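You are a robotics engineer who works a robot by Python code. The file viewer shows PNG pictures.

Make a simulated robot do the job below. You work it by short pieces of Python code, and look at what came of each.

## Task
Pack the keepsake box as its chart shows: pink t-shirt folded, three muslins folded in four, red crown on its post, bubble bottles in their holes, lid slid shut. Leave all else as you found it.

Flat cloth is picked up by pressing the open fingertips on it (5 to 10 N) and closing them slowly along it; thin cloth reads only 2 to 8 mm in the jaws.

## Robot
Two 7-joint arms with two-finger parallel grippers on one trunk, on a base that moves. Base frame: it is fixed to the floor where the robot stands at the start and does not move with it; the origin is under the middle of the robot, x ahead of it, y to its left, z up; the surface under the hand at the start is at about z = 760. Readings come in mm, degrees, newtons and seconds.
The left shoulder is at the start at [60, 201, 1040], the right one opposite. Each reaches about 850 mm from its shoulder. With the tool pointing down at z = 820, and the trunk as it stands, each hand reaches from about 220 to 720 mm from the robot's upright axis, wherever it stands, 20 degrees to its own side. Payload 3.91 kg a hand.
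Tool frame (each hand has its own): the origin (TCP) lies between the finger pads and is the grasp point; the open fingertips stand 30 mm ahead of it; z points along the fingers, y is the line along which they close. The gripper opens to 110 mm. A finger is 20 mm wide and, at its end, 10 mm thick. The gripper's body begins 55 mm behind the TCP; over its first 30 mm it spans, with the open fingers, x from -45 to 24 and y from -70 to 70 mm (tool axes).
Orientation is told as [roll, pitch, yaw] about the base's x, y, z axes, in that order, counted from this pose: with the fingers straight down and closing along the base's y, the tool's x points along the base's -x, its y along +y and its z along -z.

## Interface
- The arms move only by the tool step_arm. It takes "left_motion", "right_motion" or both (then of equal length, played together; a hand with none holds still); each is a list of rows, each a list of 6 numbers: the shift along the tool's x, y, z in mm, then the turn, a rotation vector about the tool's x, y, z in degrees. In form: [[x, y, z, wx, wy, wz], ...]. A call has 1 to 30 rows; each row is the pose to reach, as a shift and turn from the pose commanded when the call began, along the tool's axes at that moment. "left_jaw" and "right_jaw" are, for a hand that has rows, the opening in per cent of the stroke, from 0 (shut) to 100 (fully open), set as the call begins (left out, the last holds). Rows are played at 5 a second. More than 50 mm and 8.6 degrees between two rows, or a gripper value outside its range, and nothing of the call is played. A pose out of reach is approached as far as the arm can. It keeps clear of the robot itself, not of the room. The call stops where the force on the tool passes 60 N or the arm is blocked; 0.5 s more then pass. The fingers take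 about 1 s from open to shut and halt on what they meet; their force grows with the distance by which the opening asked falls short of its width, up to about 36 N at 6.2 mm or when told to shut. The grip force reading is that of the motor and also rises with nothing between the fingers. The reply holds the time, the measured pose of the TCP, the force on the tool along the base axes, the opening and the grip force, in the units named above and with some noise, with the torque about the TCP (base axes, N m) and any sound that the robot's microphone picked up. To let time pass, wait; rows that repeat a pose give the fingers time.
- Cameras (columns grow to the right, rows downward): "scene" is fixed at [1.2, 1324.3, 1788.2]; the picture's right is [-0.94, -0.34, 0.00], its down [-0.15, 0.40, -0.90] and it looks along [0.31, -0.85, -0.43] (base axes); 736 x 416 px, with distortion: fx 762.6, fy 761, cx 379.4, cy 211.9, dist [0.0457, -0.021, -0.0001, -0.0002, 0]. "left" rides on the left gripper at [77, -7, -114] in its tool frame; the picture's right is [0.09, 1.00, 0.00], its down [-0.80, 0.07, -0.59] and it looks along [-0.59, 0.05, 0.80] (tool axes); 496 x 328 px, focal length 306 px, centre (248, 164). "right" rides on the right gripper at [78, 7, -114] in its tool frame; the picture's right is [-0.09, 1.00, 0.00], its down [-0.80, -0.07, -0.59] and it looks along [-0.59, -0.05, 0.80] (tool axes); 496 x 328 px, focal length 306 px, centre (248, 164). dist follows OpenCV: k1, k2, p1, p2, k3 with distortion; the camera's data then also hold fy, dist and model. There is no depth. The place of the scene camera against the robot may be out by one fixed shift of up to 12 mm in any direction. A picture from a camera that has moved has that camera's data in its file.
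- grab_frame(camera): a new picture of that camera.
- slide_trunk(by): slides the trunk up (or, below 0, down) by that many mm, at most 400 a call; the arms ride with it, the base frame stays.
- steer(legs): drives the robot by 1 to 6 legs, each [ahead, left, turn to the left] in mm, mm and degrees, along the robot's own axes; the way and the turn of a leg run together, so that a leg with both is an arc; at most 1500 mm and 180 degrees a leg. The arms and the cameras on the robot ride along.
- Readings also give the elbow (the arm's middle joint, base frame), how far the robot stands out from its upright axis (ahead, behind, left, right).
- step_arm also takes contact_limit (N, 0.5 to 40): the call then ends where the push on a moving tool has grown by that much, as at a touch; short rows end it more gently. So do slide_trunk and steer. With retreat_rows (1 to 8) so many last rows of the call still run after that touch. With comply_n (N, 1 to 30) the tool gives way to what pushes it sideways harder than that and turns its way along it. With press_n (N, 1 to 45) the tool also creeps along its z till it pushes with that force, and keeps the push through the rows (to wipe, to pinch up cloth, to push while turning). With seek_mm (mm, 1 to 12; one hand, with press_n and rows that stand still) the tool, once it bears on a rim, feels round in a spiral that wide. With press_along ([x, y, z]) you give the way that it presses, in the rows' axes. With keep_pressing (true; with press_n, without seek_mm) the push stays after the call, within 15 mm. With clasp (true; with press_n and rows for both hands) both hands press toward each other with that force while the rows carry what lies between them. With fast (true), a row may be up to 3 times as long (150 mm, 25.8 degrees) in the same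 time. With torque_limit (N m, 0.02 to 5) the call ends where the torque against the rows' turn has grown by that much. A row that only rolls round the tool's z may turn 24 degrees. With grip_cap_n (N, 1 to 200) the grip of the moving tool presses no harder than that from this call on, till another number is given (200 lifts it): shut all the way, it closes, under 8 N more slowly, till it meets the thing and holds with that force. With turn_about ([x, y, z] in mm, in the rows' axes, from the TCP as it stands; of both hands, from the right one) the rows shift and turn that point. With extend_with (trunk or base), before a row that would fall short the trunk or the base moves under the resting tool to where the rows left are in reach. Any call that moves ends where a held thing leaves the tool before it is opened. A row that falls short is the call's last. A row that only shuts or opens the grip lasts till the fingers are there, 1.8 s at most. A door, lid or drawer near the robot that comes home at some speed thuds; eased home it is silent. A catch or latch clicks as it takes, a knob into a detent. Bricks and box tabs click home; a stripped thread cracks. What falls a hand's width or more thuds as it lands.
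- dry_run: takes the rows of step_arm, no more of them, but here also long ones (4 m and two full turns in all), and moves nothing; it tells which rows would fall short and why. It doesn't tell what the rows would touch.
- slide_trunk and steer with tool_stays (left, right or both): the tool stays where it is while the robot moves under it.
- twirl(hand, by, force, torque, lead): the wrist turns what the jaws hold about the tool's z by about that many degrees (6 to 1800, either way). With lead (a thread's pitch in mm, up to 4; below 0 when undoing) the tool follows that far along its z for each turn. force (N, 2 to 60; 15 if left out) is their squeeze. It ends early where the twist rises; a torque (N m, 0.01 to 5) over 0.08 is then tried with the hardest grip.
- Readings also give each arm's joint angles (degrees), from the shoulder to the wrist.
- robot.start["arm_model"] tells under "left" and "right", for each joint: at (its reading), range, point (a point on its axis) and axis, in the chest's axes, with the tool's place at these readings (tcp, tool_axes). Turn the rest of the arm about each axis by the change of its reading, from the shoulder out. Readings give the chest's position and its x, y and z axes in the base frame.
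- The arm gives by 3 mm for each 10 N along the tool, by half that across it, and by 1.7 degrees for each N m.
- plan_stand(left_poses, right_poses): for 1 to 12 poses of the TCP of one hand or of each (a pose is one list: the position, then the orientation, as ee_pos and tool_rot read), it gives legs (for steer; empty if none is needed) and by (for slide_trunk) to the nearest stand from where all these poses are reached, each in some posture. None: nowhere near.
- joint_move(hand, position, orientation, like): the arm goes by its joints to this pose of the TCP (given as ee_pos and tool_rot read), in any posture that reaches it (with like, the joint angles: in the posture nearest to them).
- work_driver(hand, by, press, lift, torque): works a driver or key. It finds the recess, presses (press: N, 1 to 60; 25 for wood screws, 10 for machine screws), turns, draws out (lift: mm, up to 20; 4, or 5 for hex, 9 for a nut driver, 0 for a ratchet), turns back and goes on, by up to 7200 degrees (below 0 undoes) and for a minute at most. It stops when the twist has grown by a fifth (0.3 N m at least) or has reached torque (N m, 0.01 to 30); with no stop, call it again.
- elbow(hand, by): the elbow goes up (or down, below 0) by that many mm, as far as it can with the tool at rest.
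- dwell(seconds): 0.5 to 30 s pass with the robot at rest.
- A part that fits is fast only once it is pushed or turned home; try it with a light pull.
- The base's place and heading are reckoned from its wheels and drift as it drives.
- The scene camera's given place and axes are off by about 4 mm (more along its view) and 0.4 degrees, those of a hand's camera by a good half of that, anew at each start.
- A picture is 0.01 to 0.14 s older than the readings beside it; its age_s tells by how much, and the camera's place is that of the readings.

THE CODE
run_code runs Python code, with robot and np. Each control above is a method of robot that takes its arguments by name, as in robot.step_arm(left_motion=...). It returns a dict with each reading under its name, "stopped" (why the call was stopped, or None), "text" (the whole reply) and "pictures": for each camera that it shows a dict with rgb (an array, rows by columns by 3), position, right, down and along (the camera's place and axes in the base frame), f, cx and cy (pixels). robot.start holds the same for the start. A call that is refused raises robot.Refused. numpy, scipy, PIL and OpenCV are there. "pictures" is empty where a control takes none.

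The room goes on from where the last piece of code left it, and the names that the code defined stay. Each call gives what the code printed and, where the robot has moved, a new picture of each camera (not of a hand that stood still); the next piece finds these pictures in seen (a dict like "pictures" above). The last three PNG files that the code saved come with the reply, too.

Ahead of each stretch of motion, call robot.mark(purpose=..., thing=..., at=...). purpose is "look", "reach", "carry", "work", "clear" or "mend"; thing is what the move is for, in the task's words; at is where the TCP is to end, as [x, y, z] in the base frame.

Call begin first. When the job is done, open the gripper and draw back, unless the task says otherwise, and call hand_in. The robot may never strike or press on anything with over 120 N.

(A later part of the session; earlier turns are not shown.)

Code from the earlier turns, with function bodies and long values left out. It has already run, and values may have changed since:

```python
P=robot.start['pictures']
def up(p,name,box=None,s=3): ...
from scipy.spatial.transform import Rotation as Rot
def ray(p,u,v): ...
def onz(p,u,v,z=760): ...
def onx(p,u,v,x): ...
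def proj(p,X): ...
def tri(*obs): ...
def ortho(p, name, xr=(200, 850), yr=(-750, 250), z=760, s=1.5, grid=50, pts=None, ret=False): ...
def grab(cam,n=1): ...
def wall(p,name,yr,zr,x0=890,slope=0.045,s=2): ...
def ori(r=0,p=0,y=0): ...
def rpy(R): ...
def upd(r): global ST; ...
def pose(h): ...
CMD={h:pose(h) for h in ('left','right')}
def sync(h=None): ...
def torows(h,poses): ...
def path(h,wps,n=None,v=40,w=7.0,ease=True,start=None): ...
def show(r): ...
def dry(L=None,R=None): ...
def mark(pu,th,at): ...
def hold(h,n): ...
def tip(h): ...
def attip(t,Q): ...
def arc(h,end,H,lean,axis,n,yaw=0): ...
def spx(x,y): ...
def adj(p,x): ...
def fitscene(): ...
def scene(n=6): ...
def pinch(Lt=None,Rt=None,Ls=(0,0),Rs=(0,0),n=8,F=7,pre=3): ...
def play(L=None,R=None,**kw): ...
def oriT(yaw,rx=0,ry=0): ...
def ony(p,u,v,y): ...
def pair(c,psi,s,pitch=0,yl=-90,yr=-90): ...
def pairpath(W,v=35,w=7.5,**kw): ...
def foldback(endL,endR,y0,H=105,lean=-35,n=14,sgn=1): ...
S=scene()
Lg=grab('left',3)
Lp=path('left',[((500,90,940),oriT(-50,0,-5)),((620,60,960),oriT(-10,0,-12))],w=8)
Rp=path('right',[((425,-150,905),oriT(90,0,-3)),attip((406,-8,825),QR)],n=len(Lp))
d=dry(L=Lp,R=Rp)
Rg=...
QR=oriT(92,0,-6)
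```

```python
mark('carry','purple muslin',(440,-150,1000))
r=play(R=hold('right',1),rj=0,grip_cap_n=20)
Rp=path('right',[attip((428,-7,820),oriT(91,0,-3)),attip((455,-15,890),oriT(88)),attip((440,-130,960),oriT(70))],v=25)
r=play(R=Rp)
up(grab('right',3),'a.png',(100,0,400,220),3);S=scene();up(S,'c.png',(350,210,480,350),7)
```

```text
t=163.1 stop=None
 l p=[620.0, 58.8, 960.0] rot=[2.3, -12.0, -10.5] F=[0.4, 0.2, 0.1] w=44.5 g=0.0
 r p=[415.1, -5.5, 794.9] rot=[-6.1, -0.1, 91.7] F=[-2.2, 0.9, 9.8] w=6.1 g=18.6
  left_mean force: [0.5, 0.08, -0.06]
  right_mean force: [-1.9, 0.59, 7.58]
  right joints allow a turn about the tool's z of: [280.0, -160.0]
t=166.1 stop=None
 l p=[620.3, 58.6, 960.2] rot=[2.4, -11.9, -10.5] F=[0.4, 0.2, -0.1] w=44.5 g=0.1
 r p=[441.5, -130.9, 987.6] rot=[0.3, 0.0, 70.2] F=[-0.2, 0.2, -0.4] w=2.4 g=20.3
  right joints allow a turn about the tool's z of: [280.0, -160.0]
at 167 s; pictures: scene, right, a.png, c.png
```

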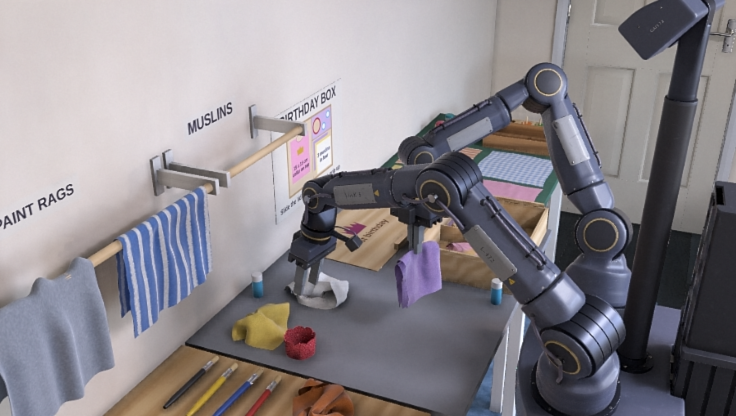

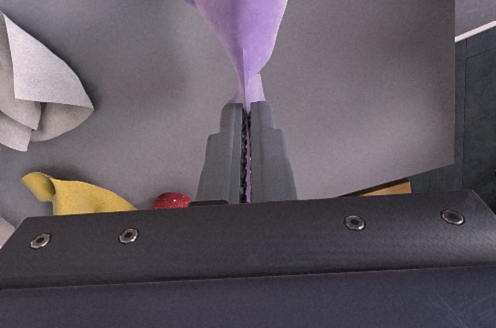

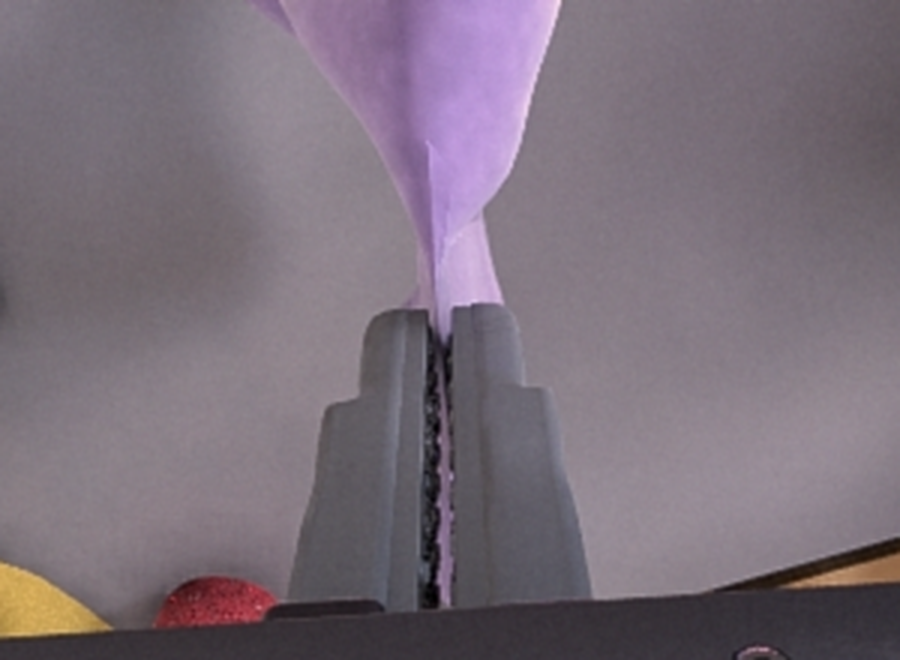

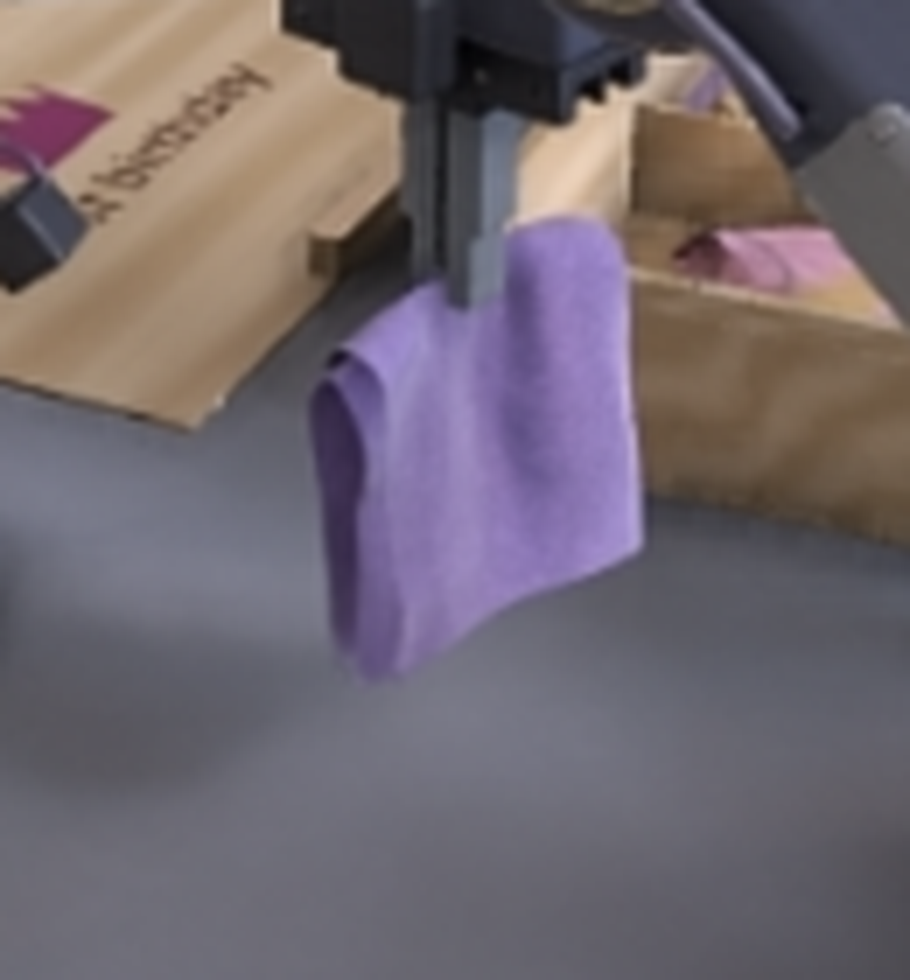

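```python
def boxpath(zend=783,yend=-598,x0=311):
    Y=-2.6;X=lambda y:x0+0.045*(y+640)
    A=path('right',[attip((370,-400,1000),oriT(35,-4)),attip((X(-768),-768,990),oriT(Y,-18))],v=42,w=8)
    B=path('right',[attip((X(-770),-770,928),oriT(Y,-18)),attip((X(-715),-715,886),oriT(Y,-20)),attip((X(-652),-652,zend+52),oriT(Y,-22)),attip((X(yend-16),yend-16,zend+17),oriT(Y,-22)),attip((X(yend),yend,zend),oriT(Y,-22))],v=20,start=A[-1])
    return A,B
A,B=boxpath();print(len(A),len(B));d=dry(R=A+B)
if 'every row' in d['text']:
    mark('carry','purple muslin',B[-1][0])
    r=play(R=A,quiet=True);r=play(R=B)
    Rg=grab('right',3);up(Rg,'a.png',(0,0,496,220),3);S=scene();up(S,'c.png',(420,170,560,300),7)
```

```text
17 16
every row is in reach
t=174.7 stop=None
 l p=[620.1, 57.9, 960.3] rot=[2.4, -11.9, -10.5] F=[0.5, 0.5, 0.4] w=44.5 g=0.1
 r p=[312.8, -586.4, 811.2] rot=[-21.7, -0.6, -2.4] F=[-0.1, 0.1, -0.3] w=2.4 g=20.8
  right joints allow a turn about the tool's z of: [270.0, -180.0]
at 175 s; pictures: scene, right, a.png, c.png
```

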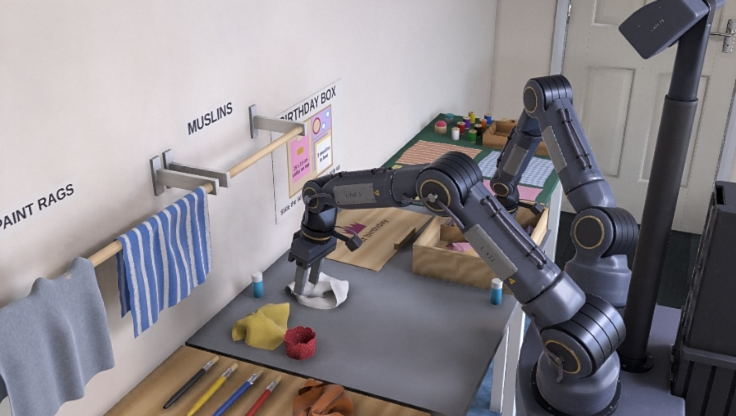

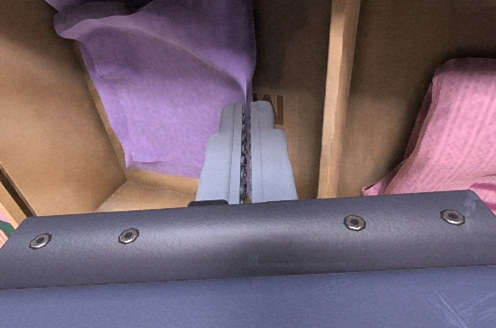

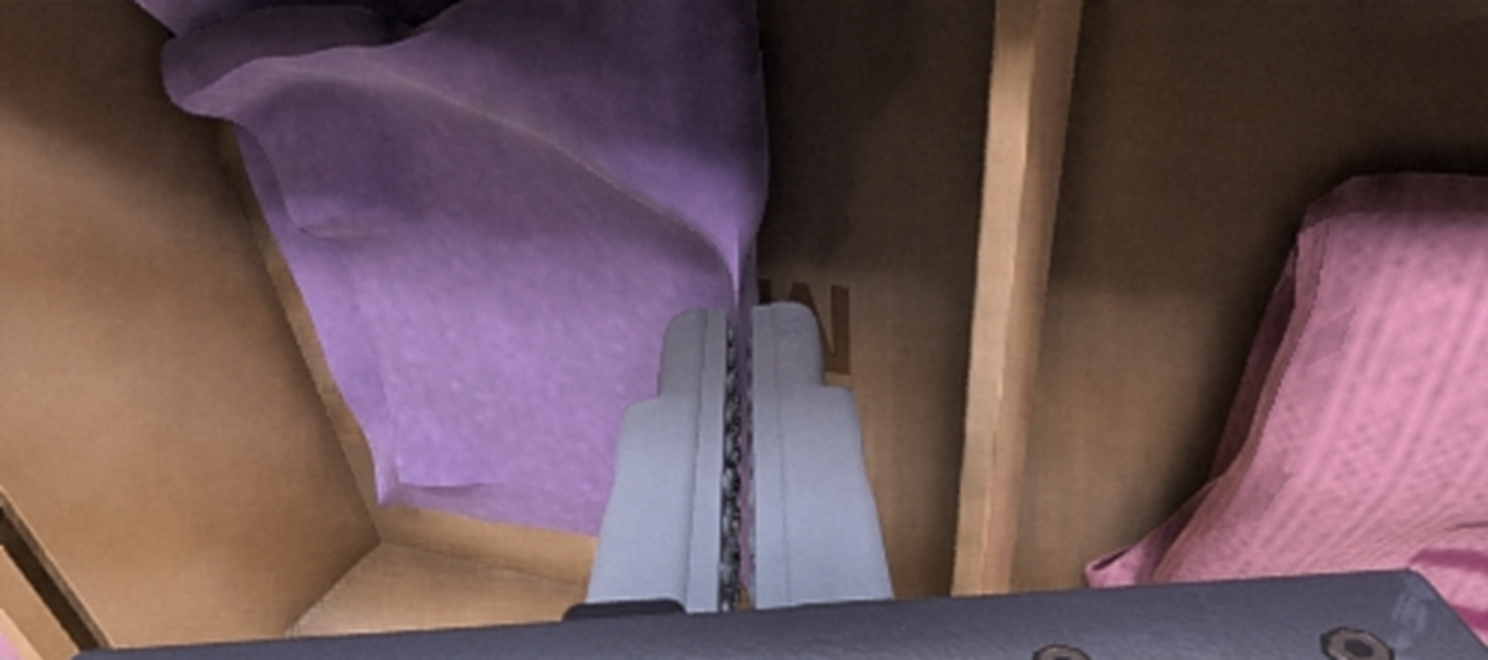

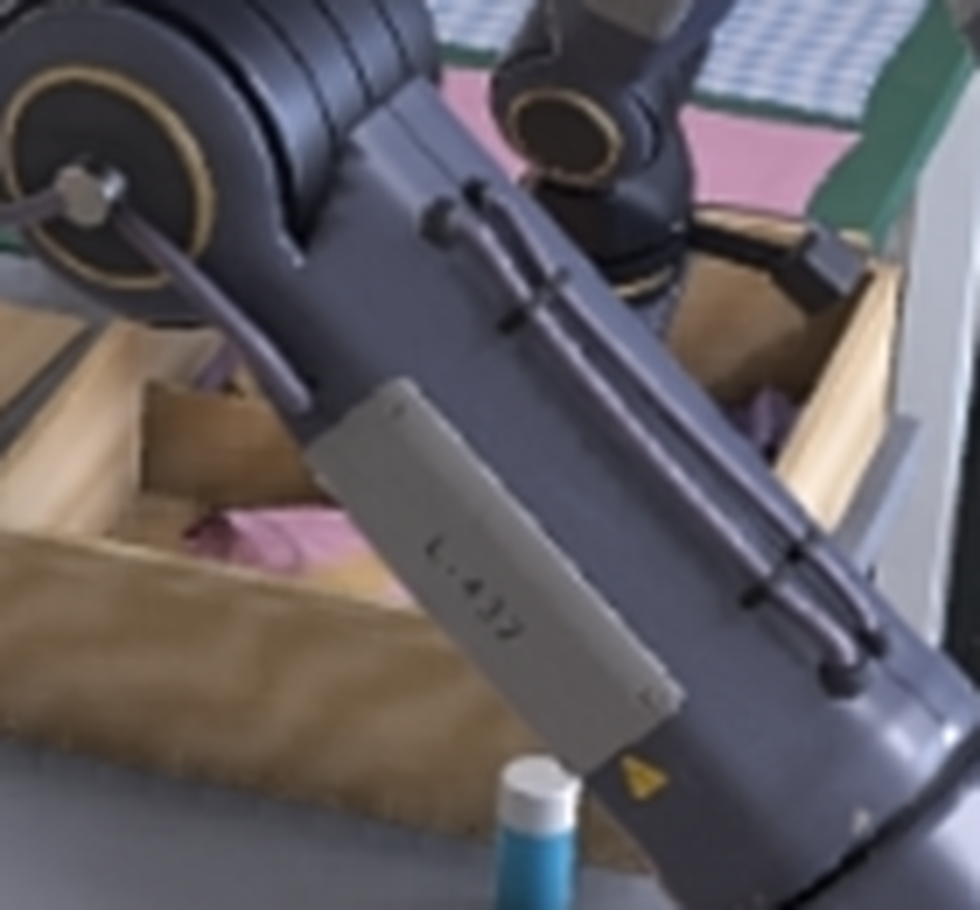

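```python
r=play(R=path('right',[attip((313.5,-584,780),oriT(-2.6,-8))],n=3),quiet=True)
mark('clear','purple muslin',(330,-600,960))
Rp=path('right',[attip((313.5,-582,783),oriT(-2.6,-6))],n=2,ease=False)
Rp+=path('right',[attip((314,-579,830),oriT(-2.6,-4)),attip((285,-600,930),oriT(-2.6,-4))],start=Rp[-1],v=35)
r=play(R=Rp,rj=13)
Rg=grab('right',4);up(Rg,'a.png',(0,0,496,220),3);ortho(Rg,'b.png',(200,520),(-760,-520),z=774,s=3,grid=20)
```

```text
t=178.3 stop=None
 l p=[620.2, 58.0, 960.2] rot=[2.4, -11.9, -10.5] F=[0.6, 0.1, 0.2] w=44.5 g=0.1
 r p=[284.1, -597.6, 960.9] rot=[-4.0, -0.1, -2.5] F=[-0.2, 0.0, -0.3] w=14.3 g=0.0
  right joints allow a turn about the tool's z of: [270.0, -130.0]
at 178 s; pictures: scene, right, a.png, b.png
```

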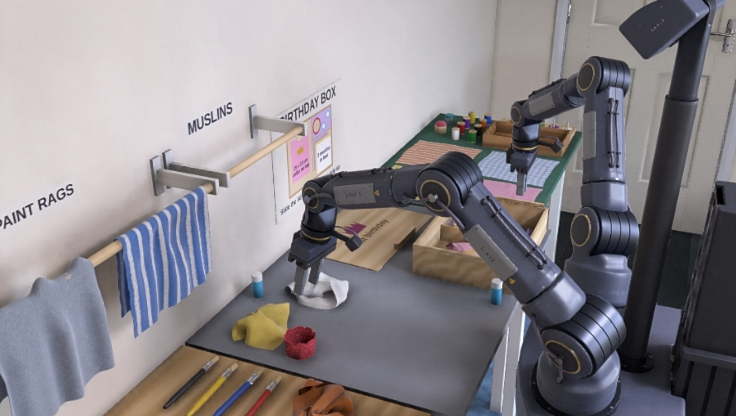

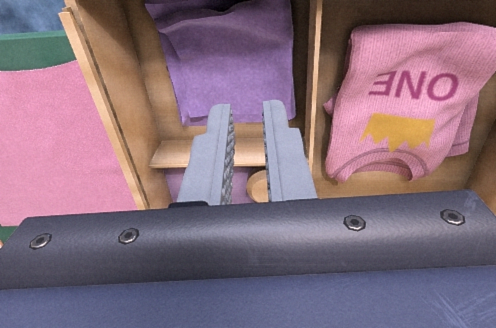

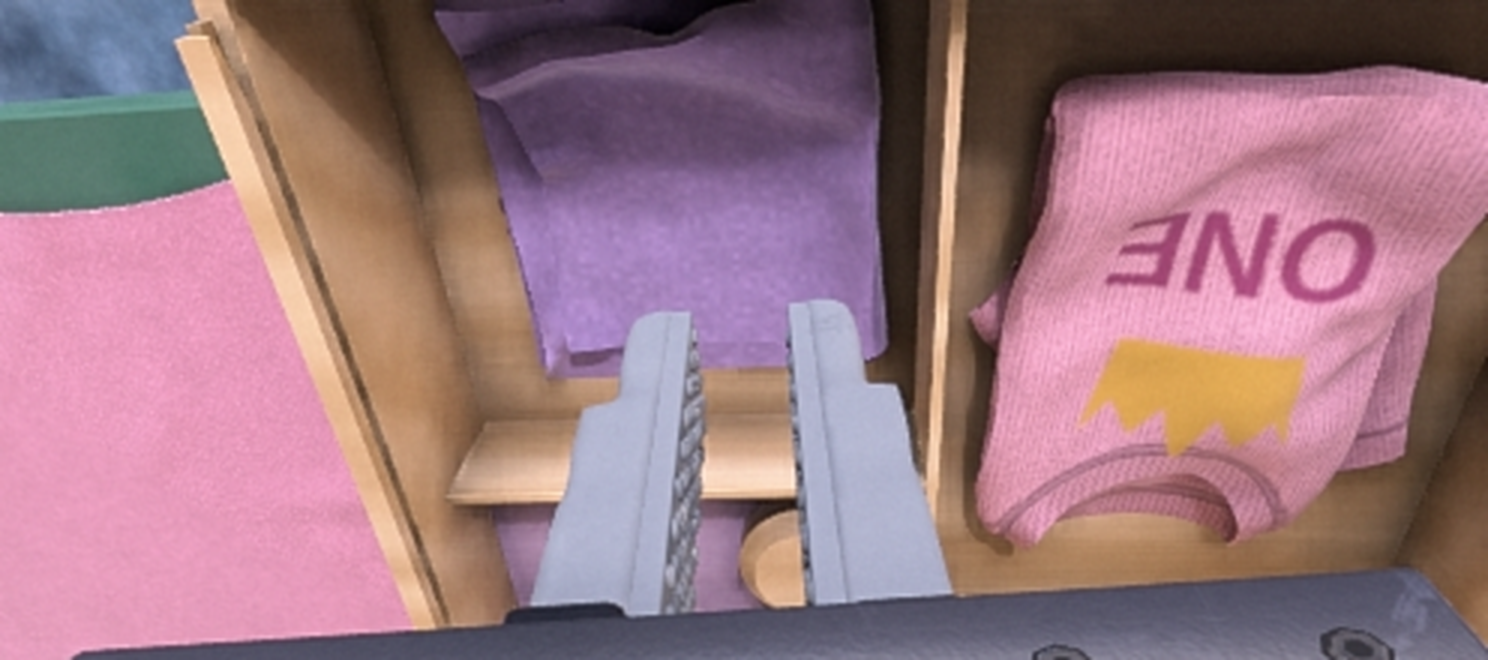

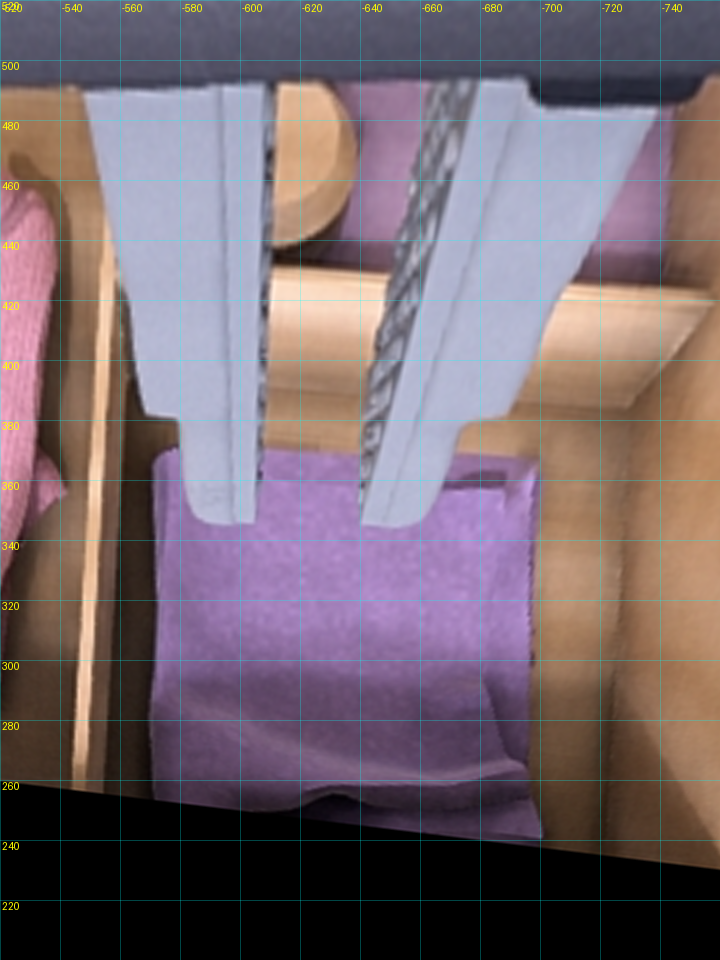

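```python
RBOX=Rg
LY=grab('left',8);S=scene(16)
ortho(LY,'a.png',(620,870),(-130,130),z=763,s=4,grid=20);up(S,'b.png',(222,290,322,365),11);ortho(P['left'],'c.png',(620,870),(-130,130),z=763,s=4,grid=20)
```

```text
at 178 s; pictures: a.png, b.png, c.png
```

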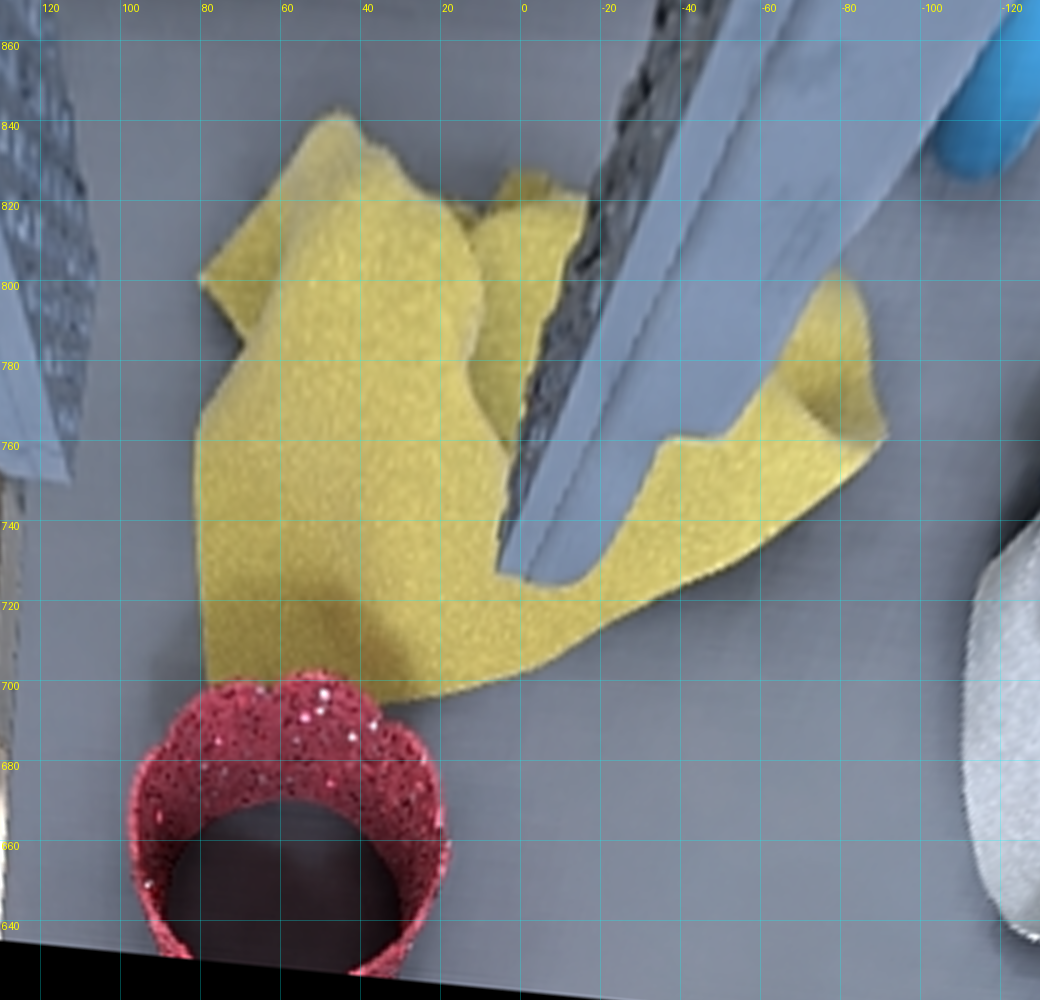

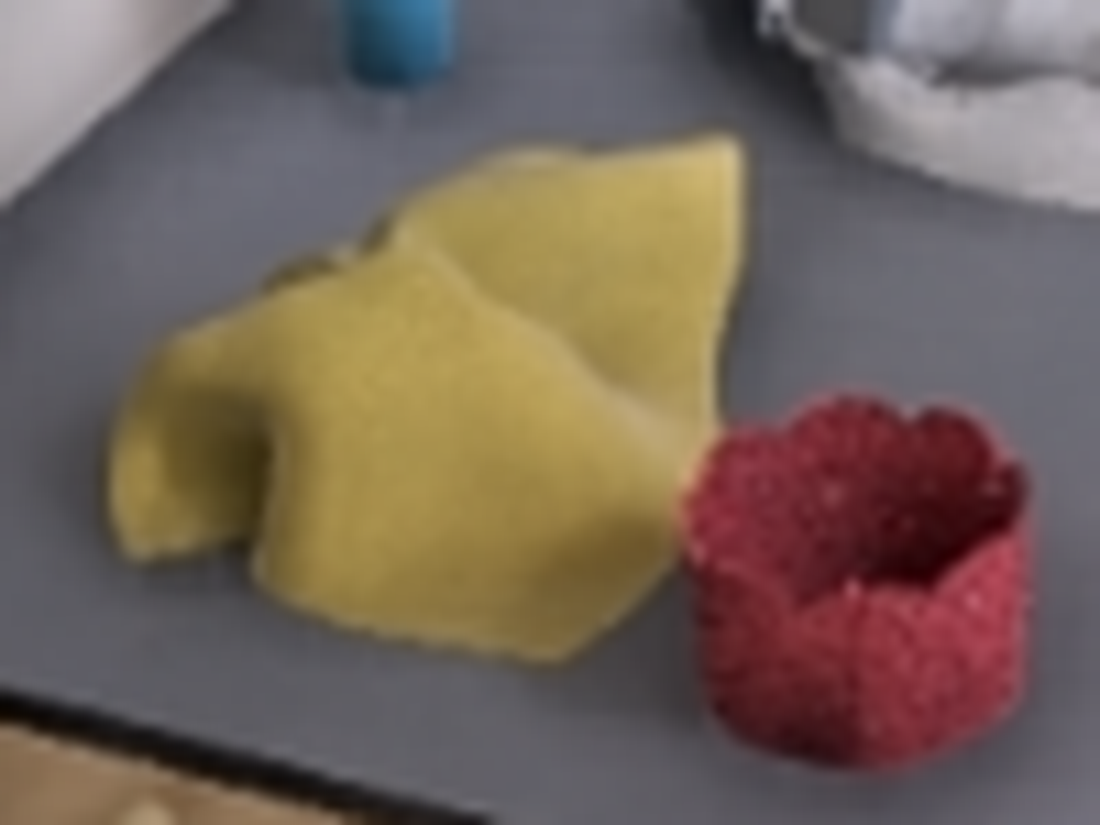

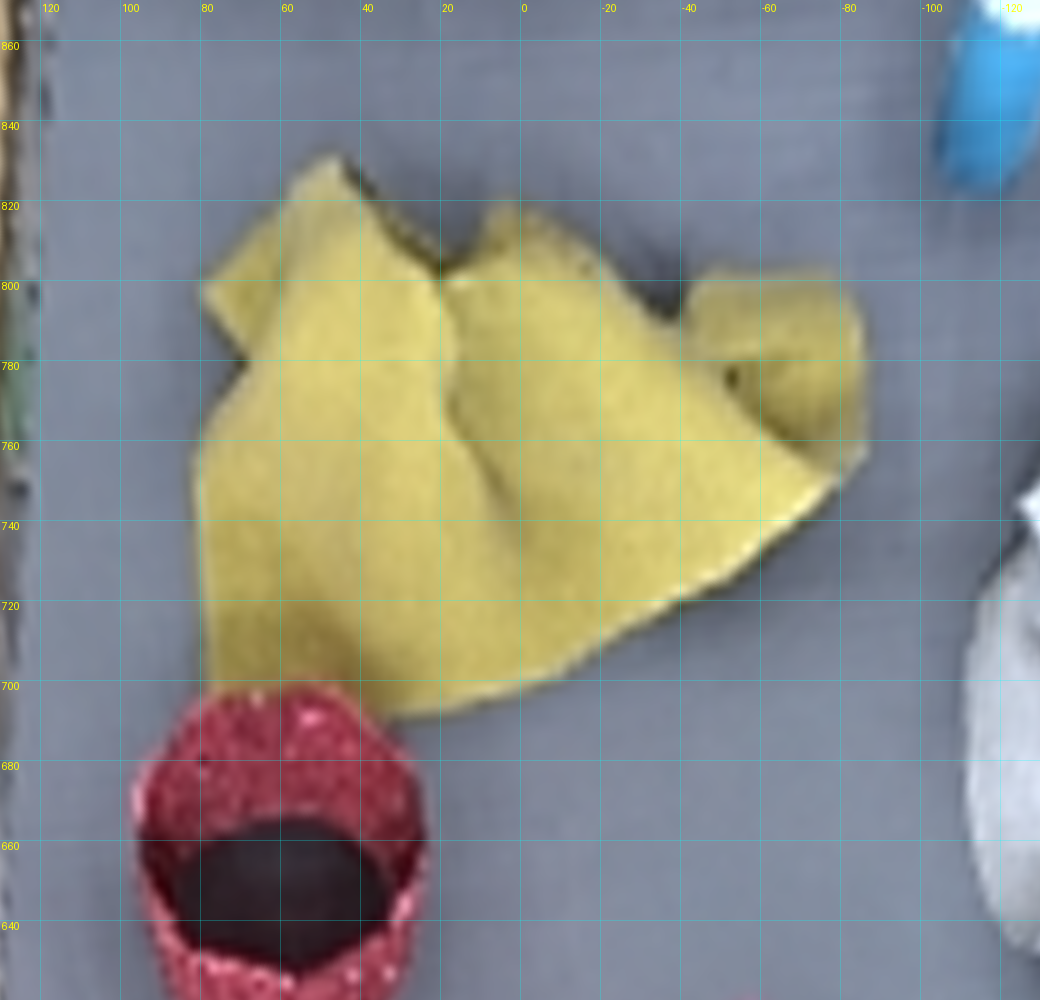

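```python
QL=Rot.from_euler('z',-4,degrees=True)*ori(0,-10,0)
Lp=path('left',[attip((708,58,845),QL),attip((708,58,800),QL),attip((708,58,768),QL)],v=28)
Rp=path('right',[((380,-400,980),oriT(20))],n=len(Lp))
d=dry(L=Lp,R=Rp)
if 'every row' in d['text']:
    mark('reach','yellow muslin',Lp[-1][0])
    r=play(L=Lp,R=Rp,lj=21,rj=40)
    r=play(L=hold('left',4),press_n=8)
    up(grab('left',3),'a.png',(100,0,400,220),3)
```

```text
every row is in reach
t=181.2 stop=None
 l p=[702.8, 57.0, 798.1] rot=[0.1, -10.3, -4.1] F=[0.5, 0.2, 0.2] w=23.5 g=0.0
 r p=[379.5, -400.2, 979.7] rot=[0.1, 0.3, 19.8] F=[-0.3, 0.0, -0.4] w=44.5 g=0.0
  left joints allow a turn about the tool's z of: [190.0, -170.0]
  right joints allow a turn about the tool's z of: [210.0, -150.0]
t=182.3 stop=None
 l p=[704.6, 57.2, 791.3] rot=[-0.1, -10.4, -4.1] F=[-1.8, 0.9, 8.7] w=23.5 g=0.0
 r p=[378.9, -400.1, 979.9] rot=[0.1, 0.3, 19.9] F=[-0.2, -0.2, -0.5] w=44.5 g=0.0
  left_mean force: [-0.35, 0.34, 2.71]
  right_mean force: [-0.25, -0.05, -0.38]
  left joints allow a turn about the tool's z of: [190.0, -170.0]
at 182 s; pictures: scene, right, left, a.png
```

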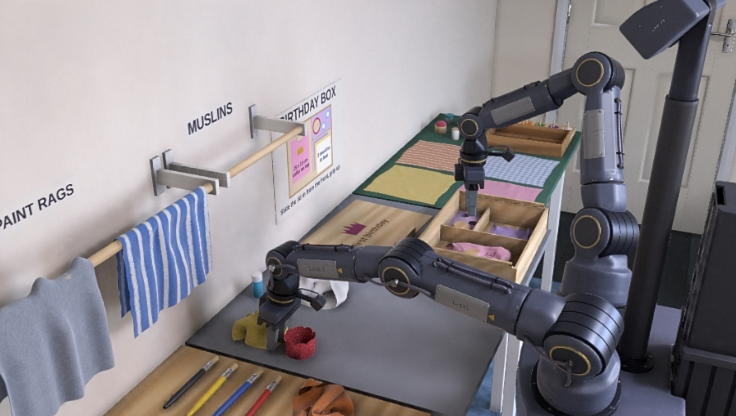

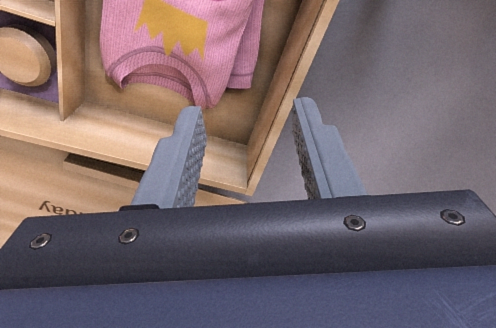

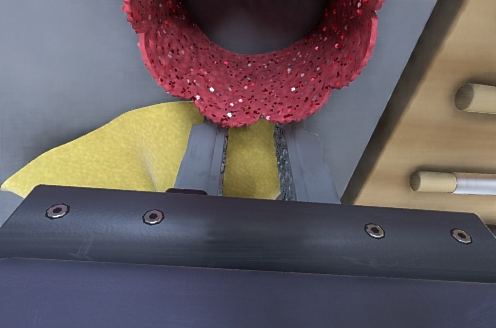

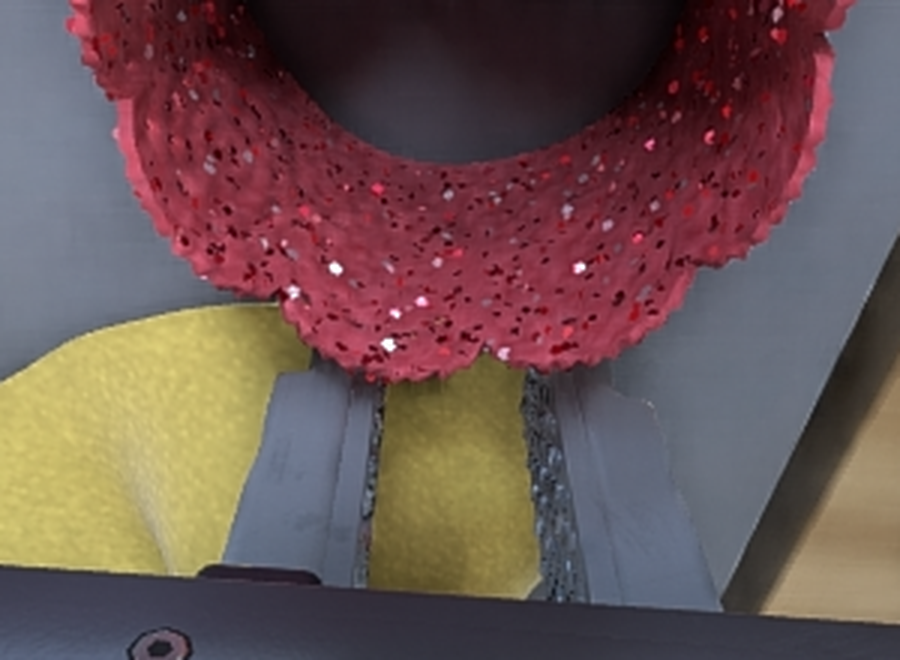

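```python
mark('work','yellow muslin',CMD['left'][0])
r=play(L=hold('left',1),lj=0,press_n=8,grip_cap_n=7)
up(grab('left',3),'a.png',(100,0,400,220),3)
```

```text
t=187.4 stop=None
 l p=[705.4, 56.4, 791.3] rot=[0.0, -10.4, -4.2] F=[-1.0, -1.0, 7.6] w=0.0 g=0.3
 r p=[379.2, -400.2, 979.9] rot=[0.1, 0.3, 19.9] F=[-0.1, 0.0, -0.3] w=44.5 g=0.1
  left joints allow a turn about the tool's z of: [190.0, -170.0]
at 187 s; pictures: scene, left, a.png
```

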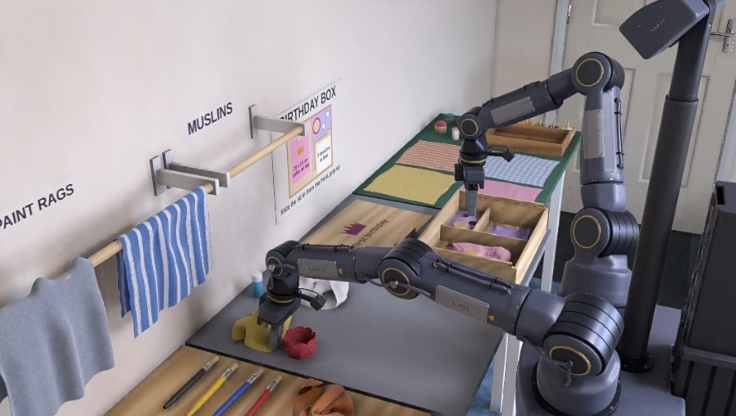

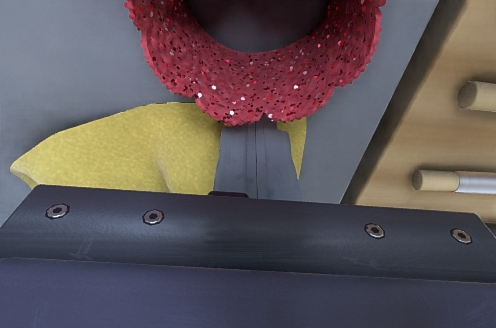

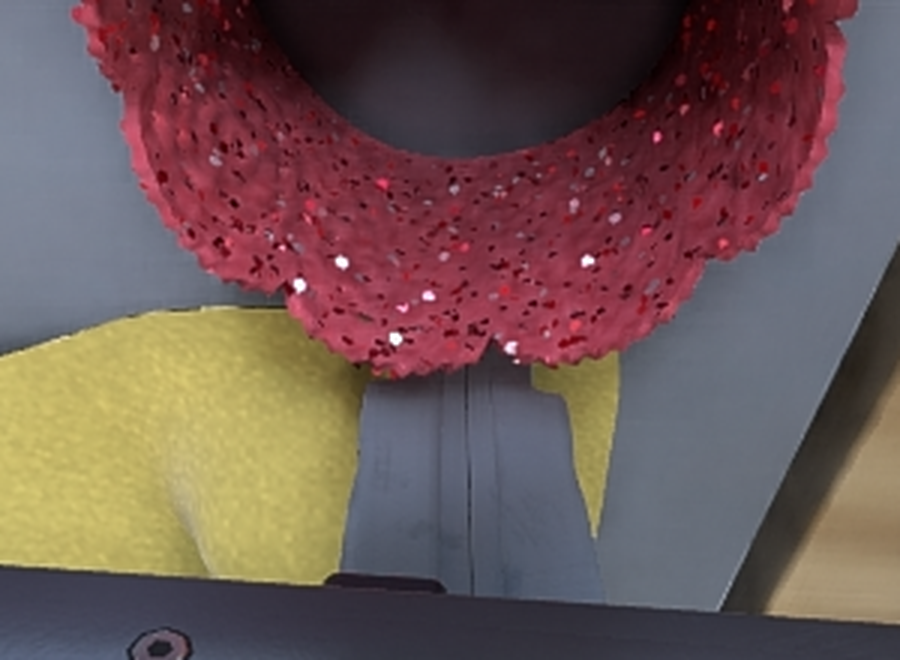

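```python
mark('mend','yellow muslin',(709,60,792))
QL=Rot.from_euler('z',-4,degrees=True)*ori(0,-10.5,0)
Lp=path('left',[attip((709,57,770),QL),attip((712,59,772),QL)],n=3,ease=False)+[attip((714,59,766),QL)]
d=dry(L=Lp)
r=play(L=Lp[:1],quiet=True)
r=play(L=Lp[1:],lj=32,quiet=True)
r=play(L=hold('left',4),press_n=10)
up(grab('left',3),'b.png',(100,0,400,220),3)
r=play(L=hold('left',1),lj=0,press_n=10,grip_cap_n=7)
up(grab('left',3),'a.png',(100,0,400,220),3)
```

```text
every row is in reach
t=189.7 stop=None
 l p=[708.6, 60.2, 791.6] rot=[-0.2, -10.6, -4.2] F=[-1.6, 1.5, 10.1] w=35.0 g=0.2
 r p=[379.1, -400.1, 979.8] rot=[0.1, 0.3, 19.9] F=[-0.1, -0.1, -0.4] w=44.5 g=0.0
  left_mean force: [-1.15, 0.63, 7.58]
  right_mean force: [-0.15, -0.03, -0.4]
  left joints allow a turn about the tool's z of: [190.0, -170.0]
t=192.1 stop=None
 l p=[709.0, 59.3, 791.5] rot=[0.0, -11.1, -3.9] F=[-1.3, -0.2, 11.5] w=6.5 g=5.7
 r p=[379.1, -400.2, 979.9] rot=[0.1, 0.3, 19.9] F=[-0.1, 0.0, -0.4] w=44.5 g=0.1
  left joints allow a turn about the tool's z of: [190.0, -170.0]
at 192 s; pictures: scene, left, b.png, a.png
```

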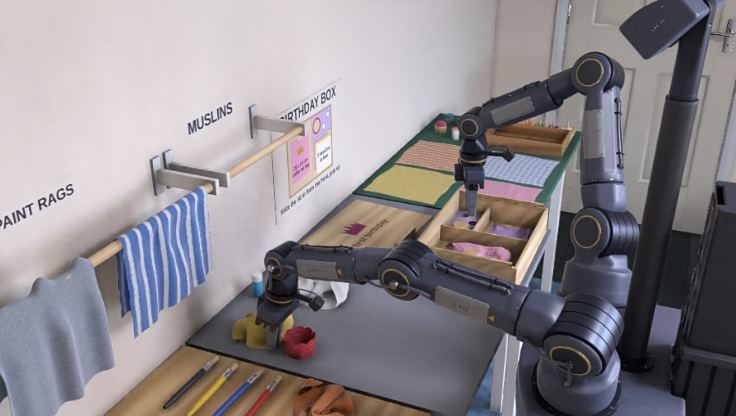

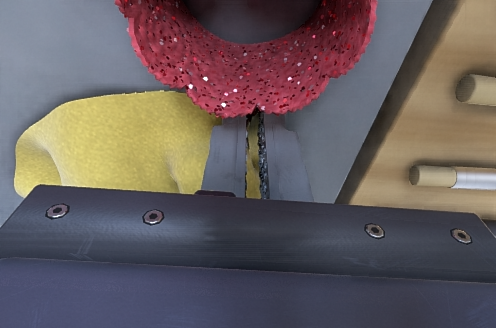

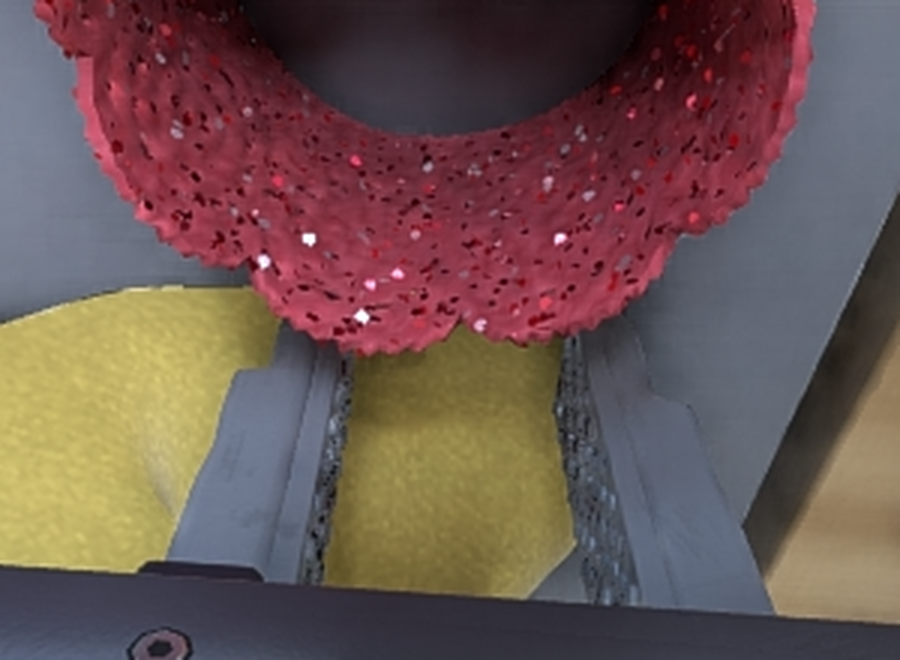

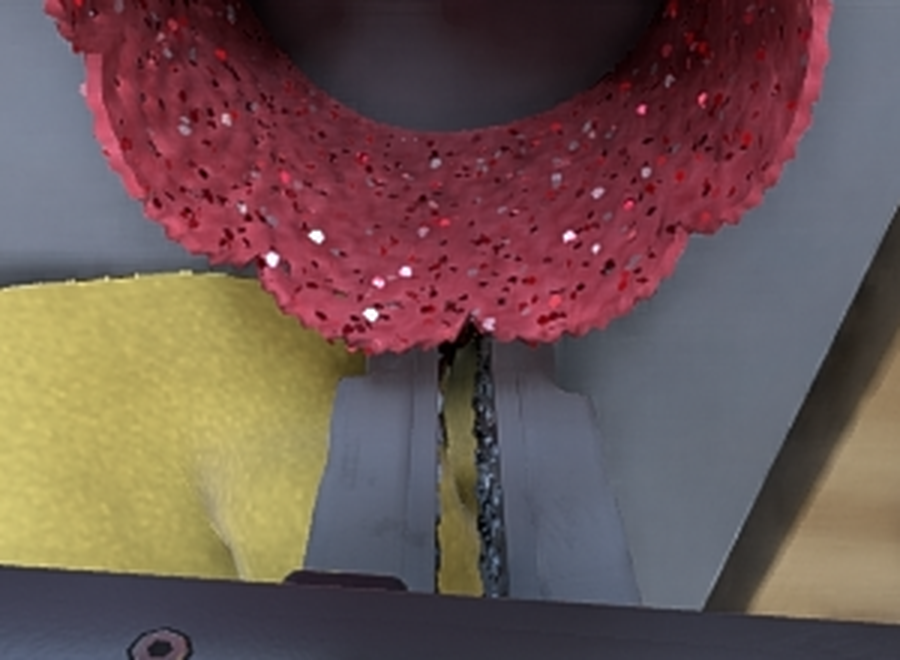

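```python
mark('carry','yellow muslin',(430,0,1250))
r=play(L=hold('left',1),lj=0,grip_cap_n=25)
QS=Rot.from_euler('x',80,degrees=True)*ori(0,0,-90)
Lp=path('left',[attip((718,45,830),QL),attip((705,-10,910),ori(0,-14,-4)),attip((640,-45,1030),ori(0,-12,-4)),attip((520,-40,1150),ori(0,-6,-30)),attip((430,0,1225),ori(0,0,-60))],v=32)
Rp=path('right',[((400,-360,1010),oriT(-35,25)),((430,-270,1030),QS)],n=len(Lp))
print(len(Lp));d=dry(L=Lp,R=Rp)
if 'every row' in d['text']:
    r=play(L=Lp,R=Rp)
    S=scene();Rg=grab('right',3);up(S,'a.png',(360,130,500,330),5);up(Rg,'b.png',(0,0,496,220),3)
```

```text
t=192.5 stop=None
 l p=[709.3, 59.9, 791.3] rot=[0.1, -10.9, -4.0] F=[-1.5, 0.6, 11.8] w=2.0 g=19.2
 r p=[379.3, -400.0, 979.8] rot=[0.1, 0.3, 19.9] F=[0.0, 0.0, -0.4] w=44.5 g=0.1
  left_mean force: [-0.91, -0.09, 11.07]
  right_mean force: [-0.16, 0.0, -0.37]
  left joints allow a turn about the tool's z of: [190.0, -170.0]
21
every row is in reach
t=197.2 stop=None
 l p=[437.1, -1.1, 1251.5] rot=[-0.9, 0.5, -60.0] F=[0.4, 0.5, -0.3] w=2.0 g=21.9
 r p=[430.2, -269.8, 1029.3] rot=[-2.8, 80.1, -92.7] F=[-0.2, -0.1, 0.2] w=44.5 g=0.1
  left joints allow a turn about the tool's z of: [150.0, -210.0]
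  right joints allow a turn about the tool's z of: [130.0, -310.0]
at 198 s; pictures: scene, right, left, a.png, b.png
```

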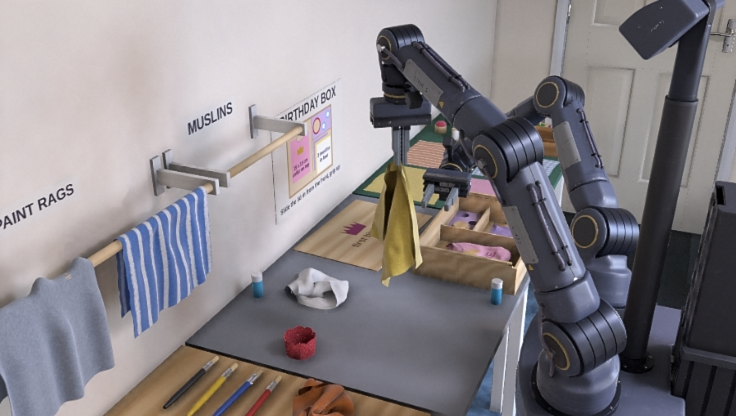

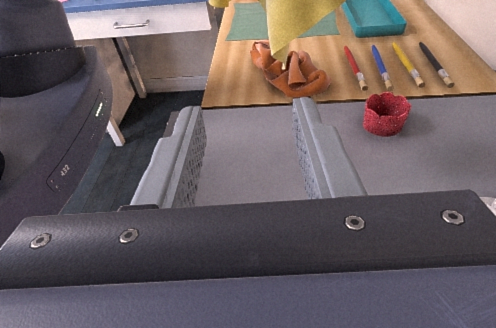

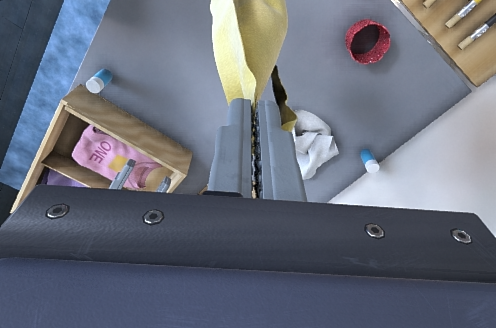

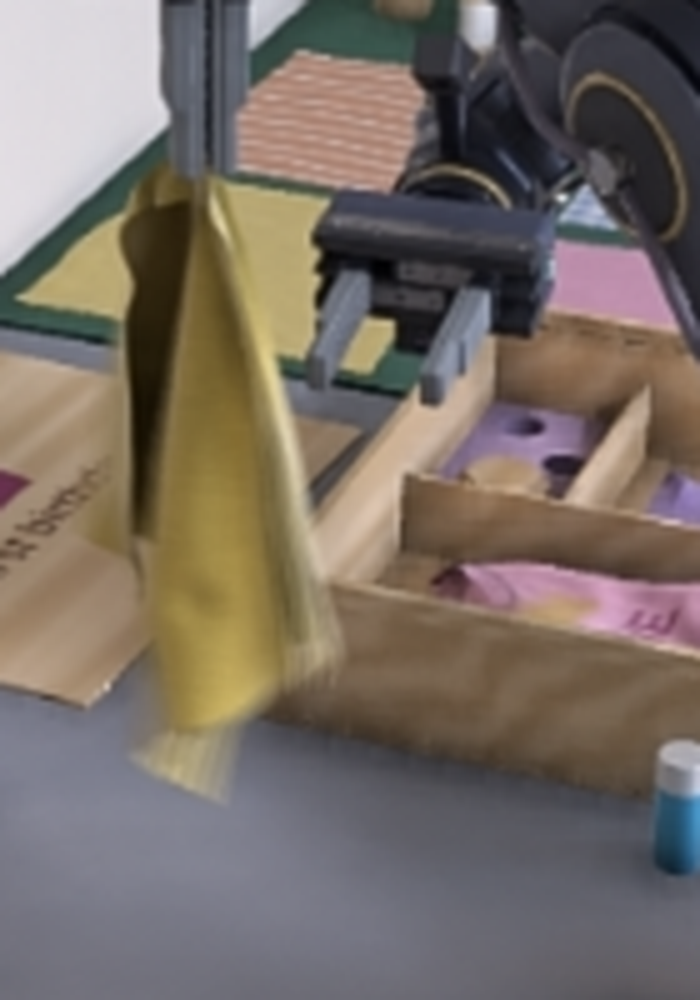

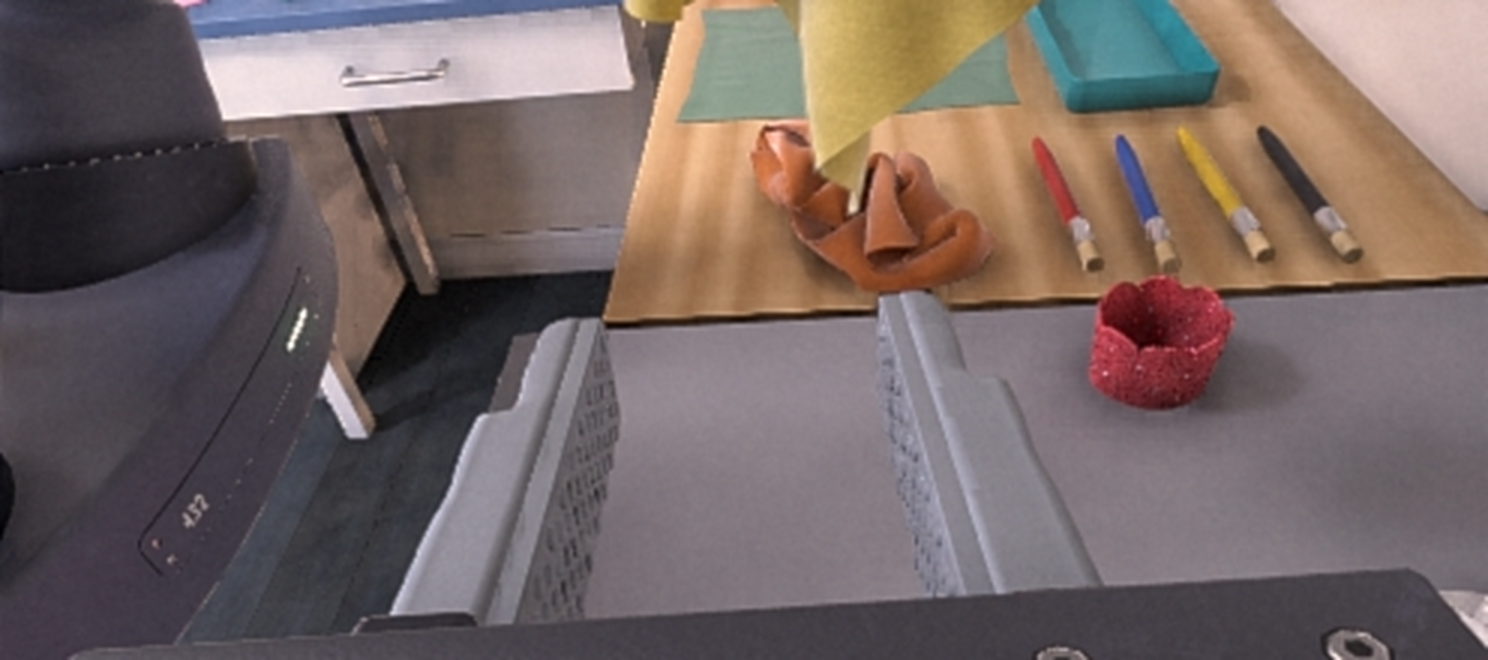

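```python
mark('reach','yellow muslin',(430,-230,1000))
QS=Rot.from_euler('x',102,degrees=True)*ori(0,0,-90)
r=play(R=path('right',[((440,-230,1015),QS)],n=5))
r=upd(robot.dwell(seconds=2.0))
S=scene(3);Rg=grab('right',2);Lg=grab('left',2);up(S,'a.png',(350,140,450,300),7);up(Rg,'b.png',(100,0,400,220),4);up(Lg,'c.png',(150,0,350,200),4)
```

```text
t=199.6 stop=None
 l p=[437.6, -0.3, 1252.0] rot=[-0.9, 0.5, -59.8] F=[0.5, -0.2, -0.5] w=2.0 g=21.9
 r p=[440.0, -229.3, 1014.6] rot=[-179.0, 78.0, 90.9] F=[-0.4, -0.2, 0.2] w=44.5 g=0.0
  right joints allow a turn about the tool's z of: [140.0, -290.0]
at 202 s; pictures: scene, right, a.png, b.png, c.png
```

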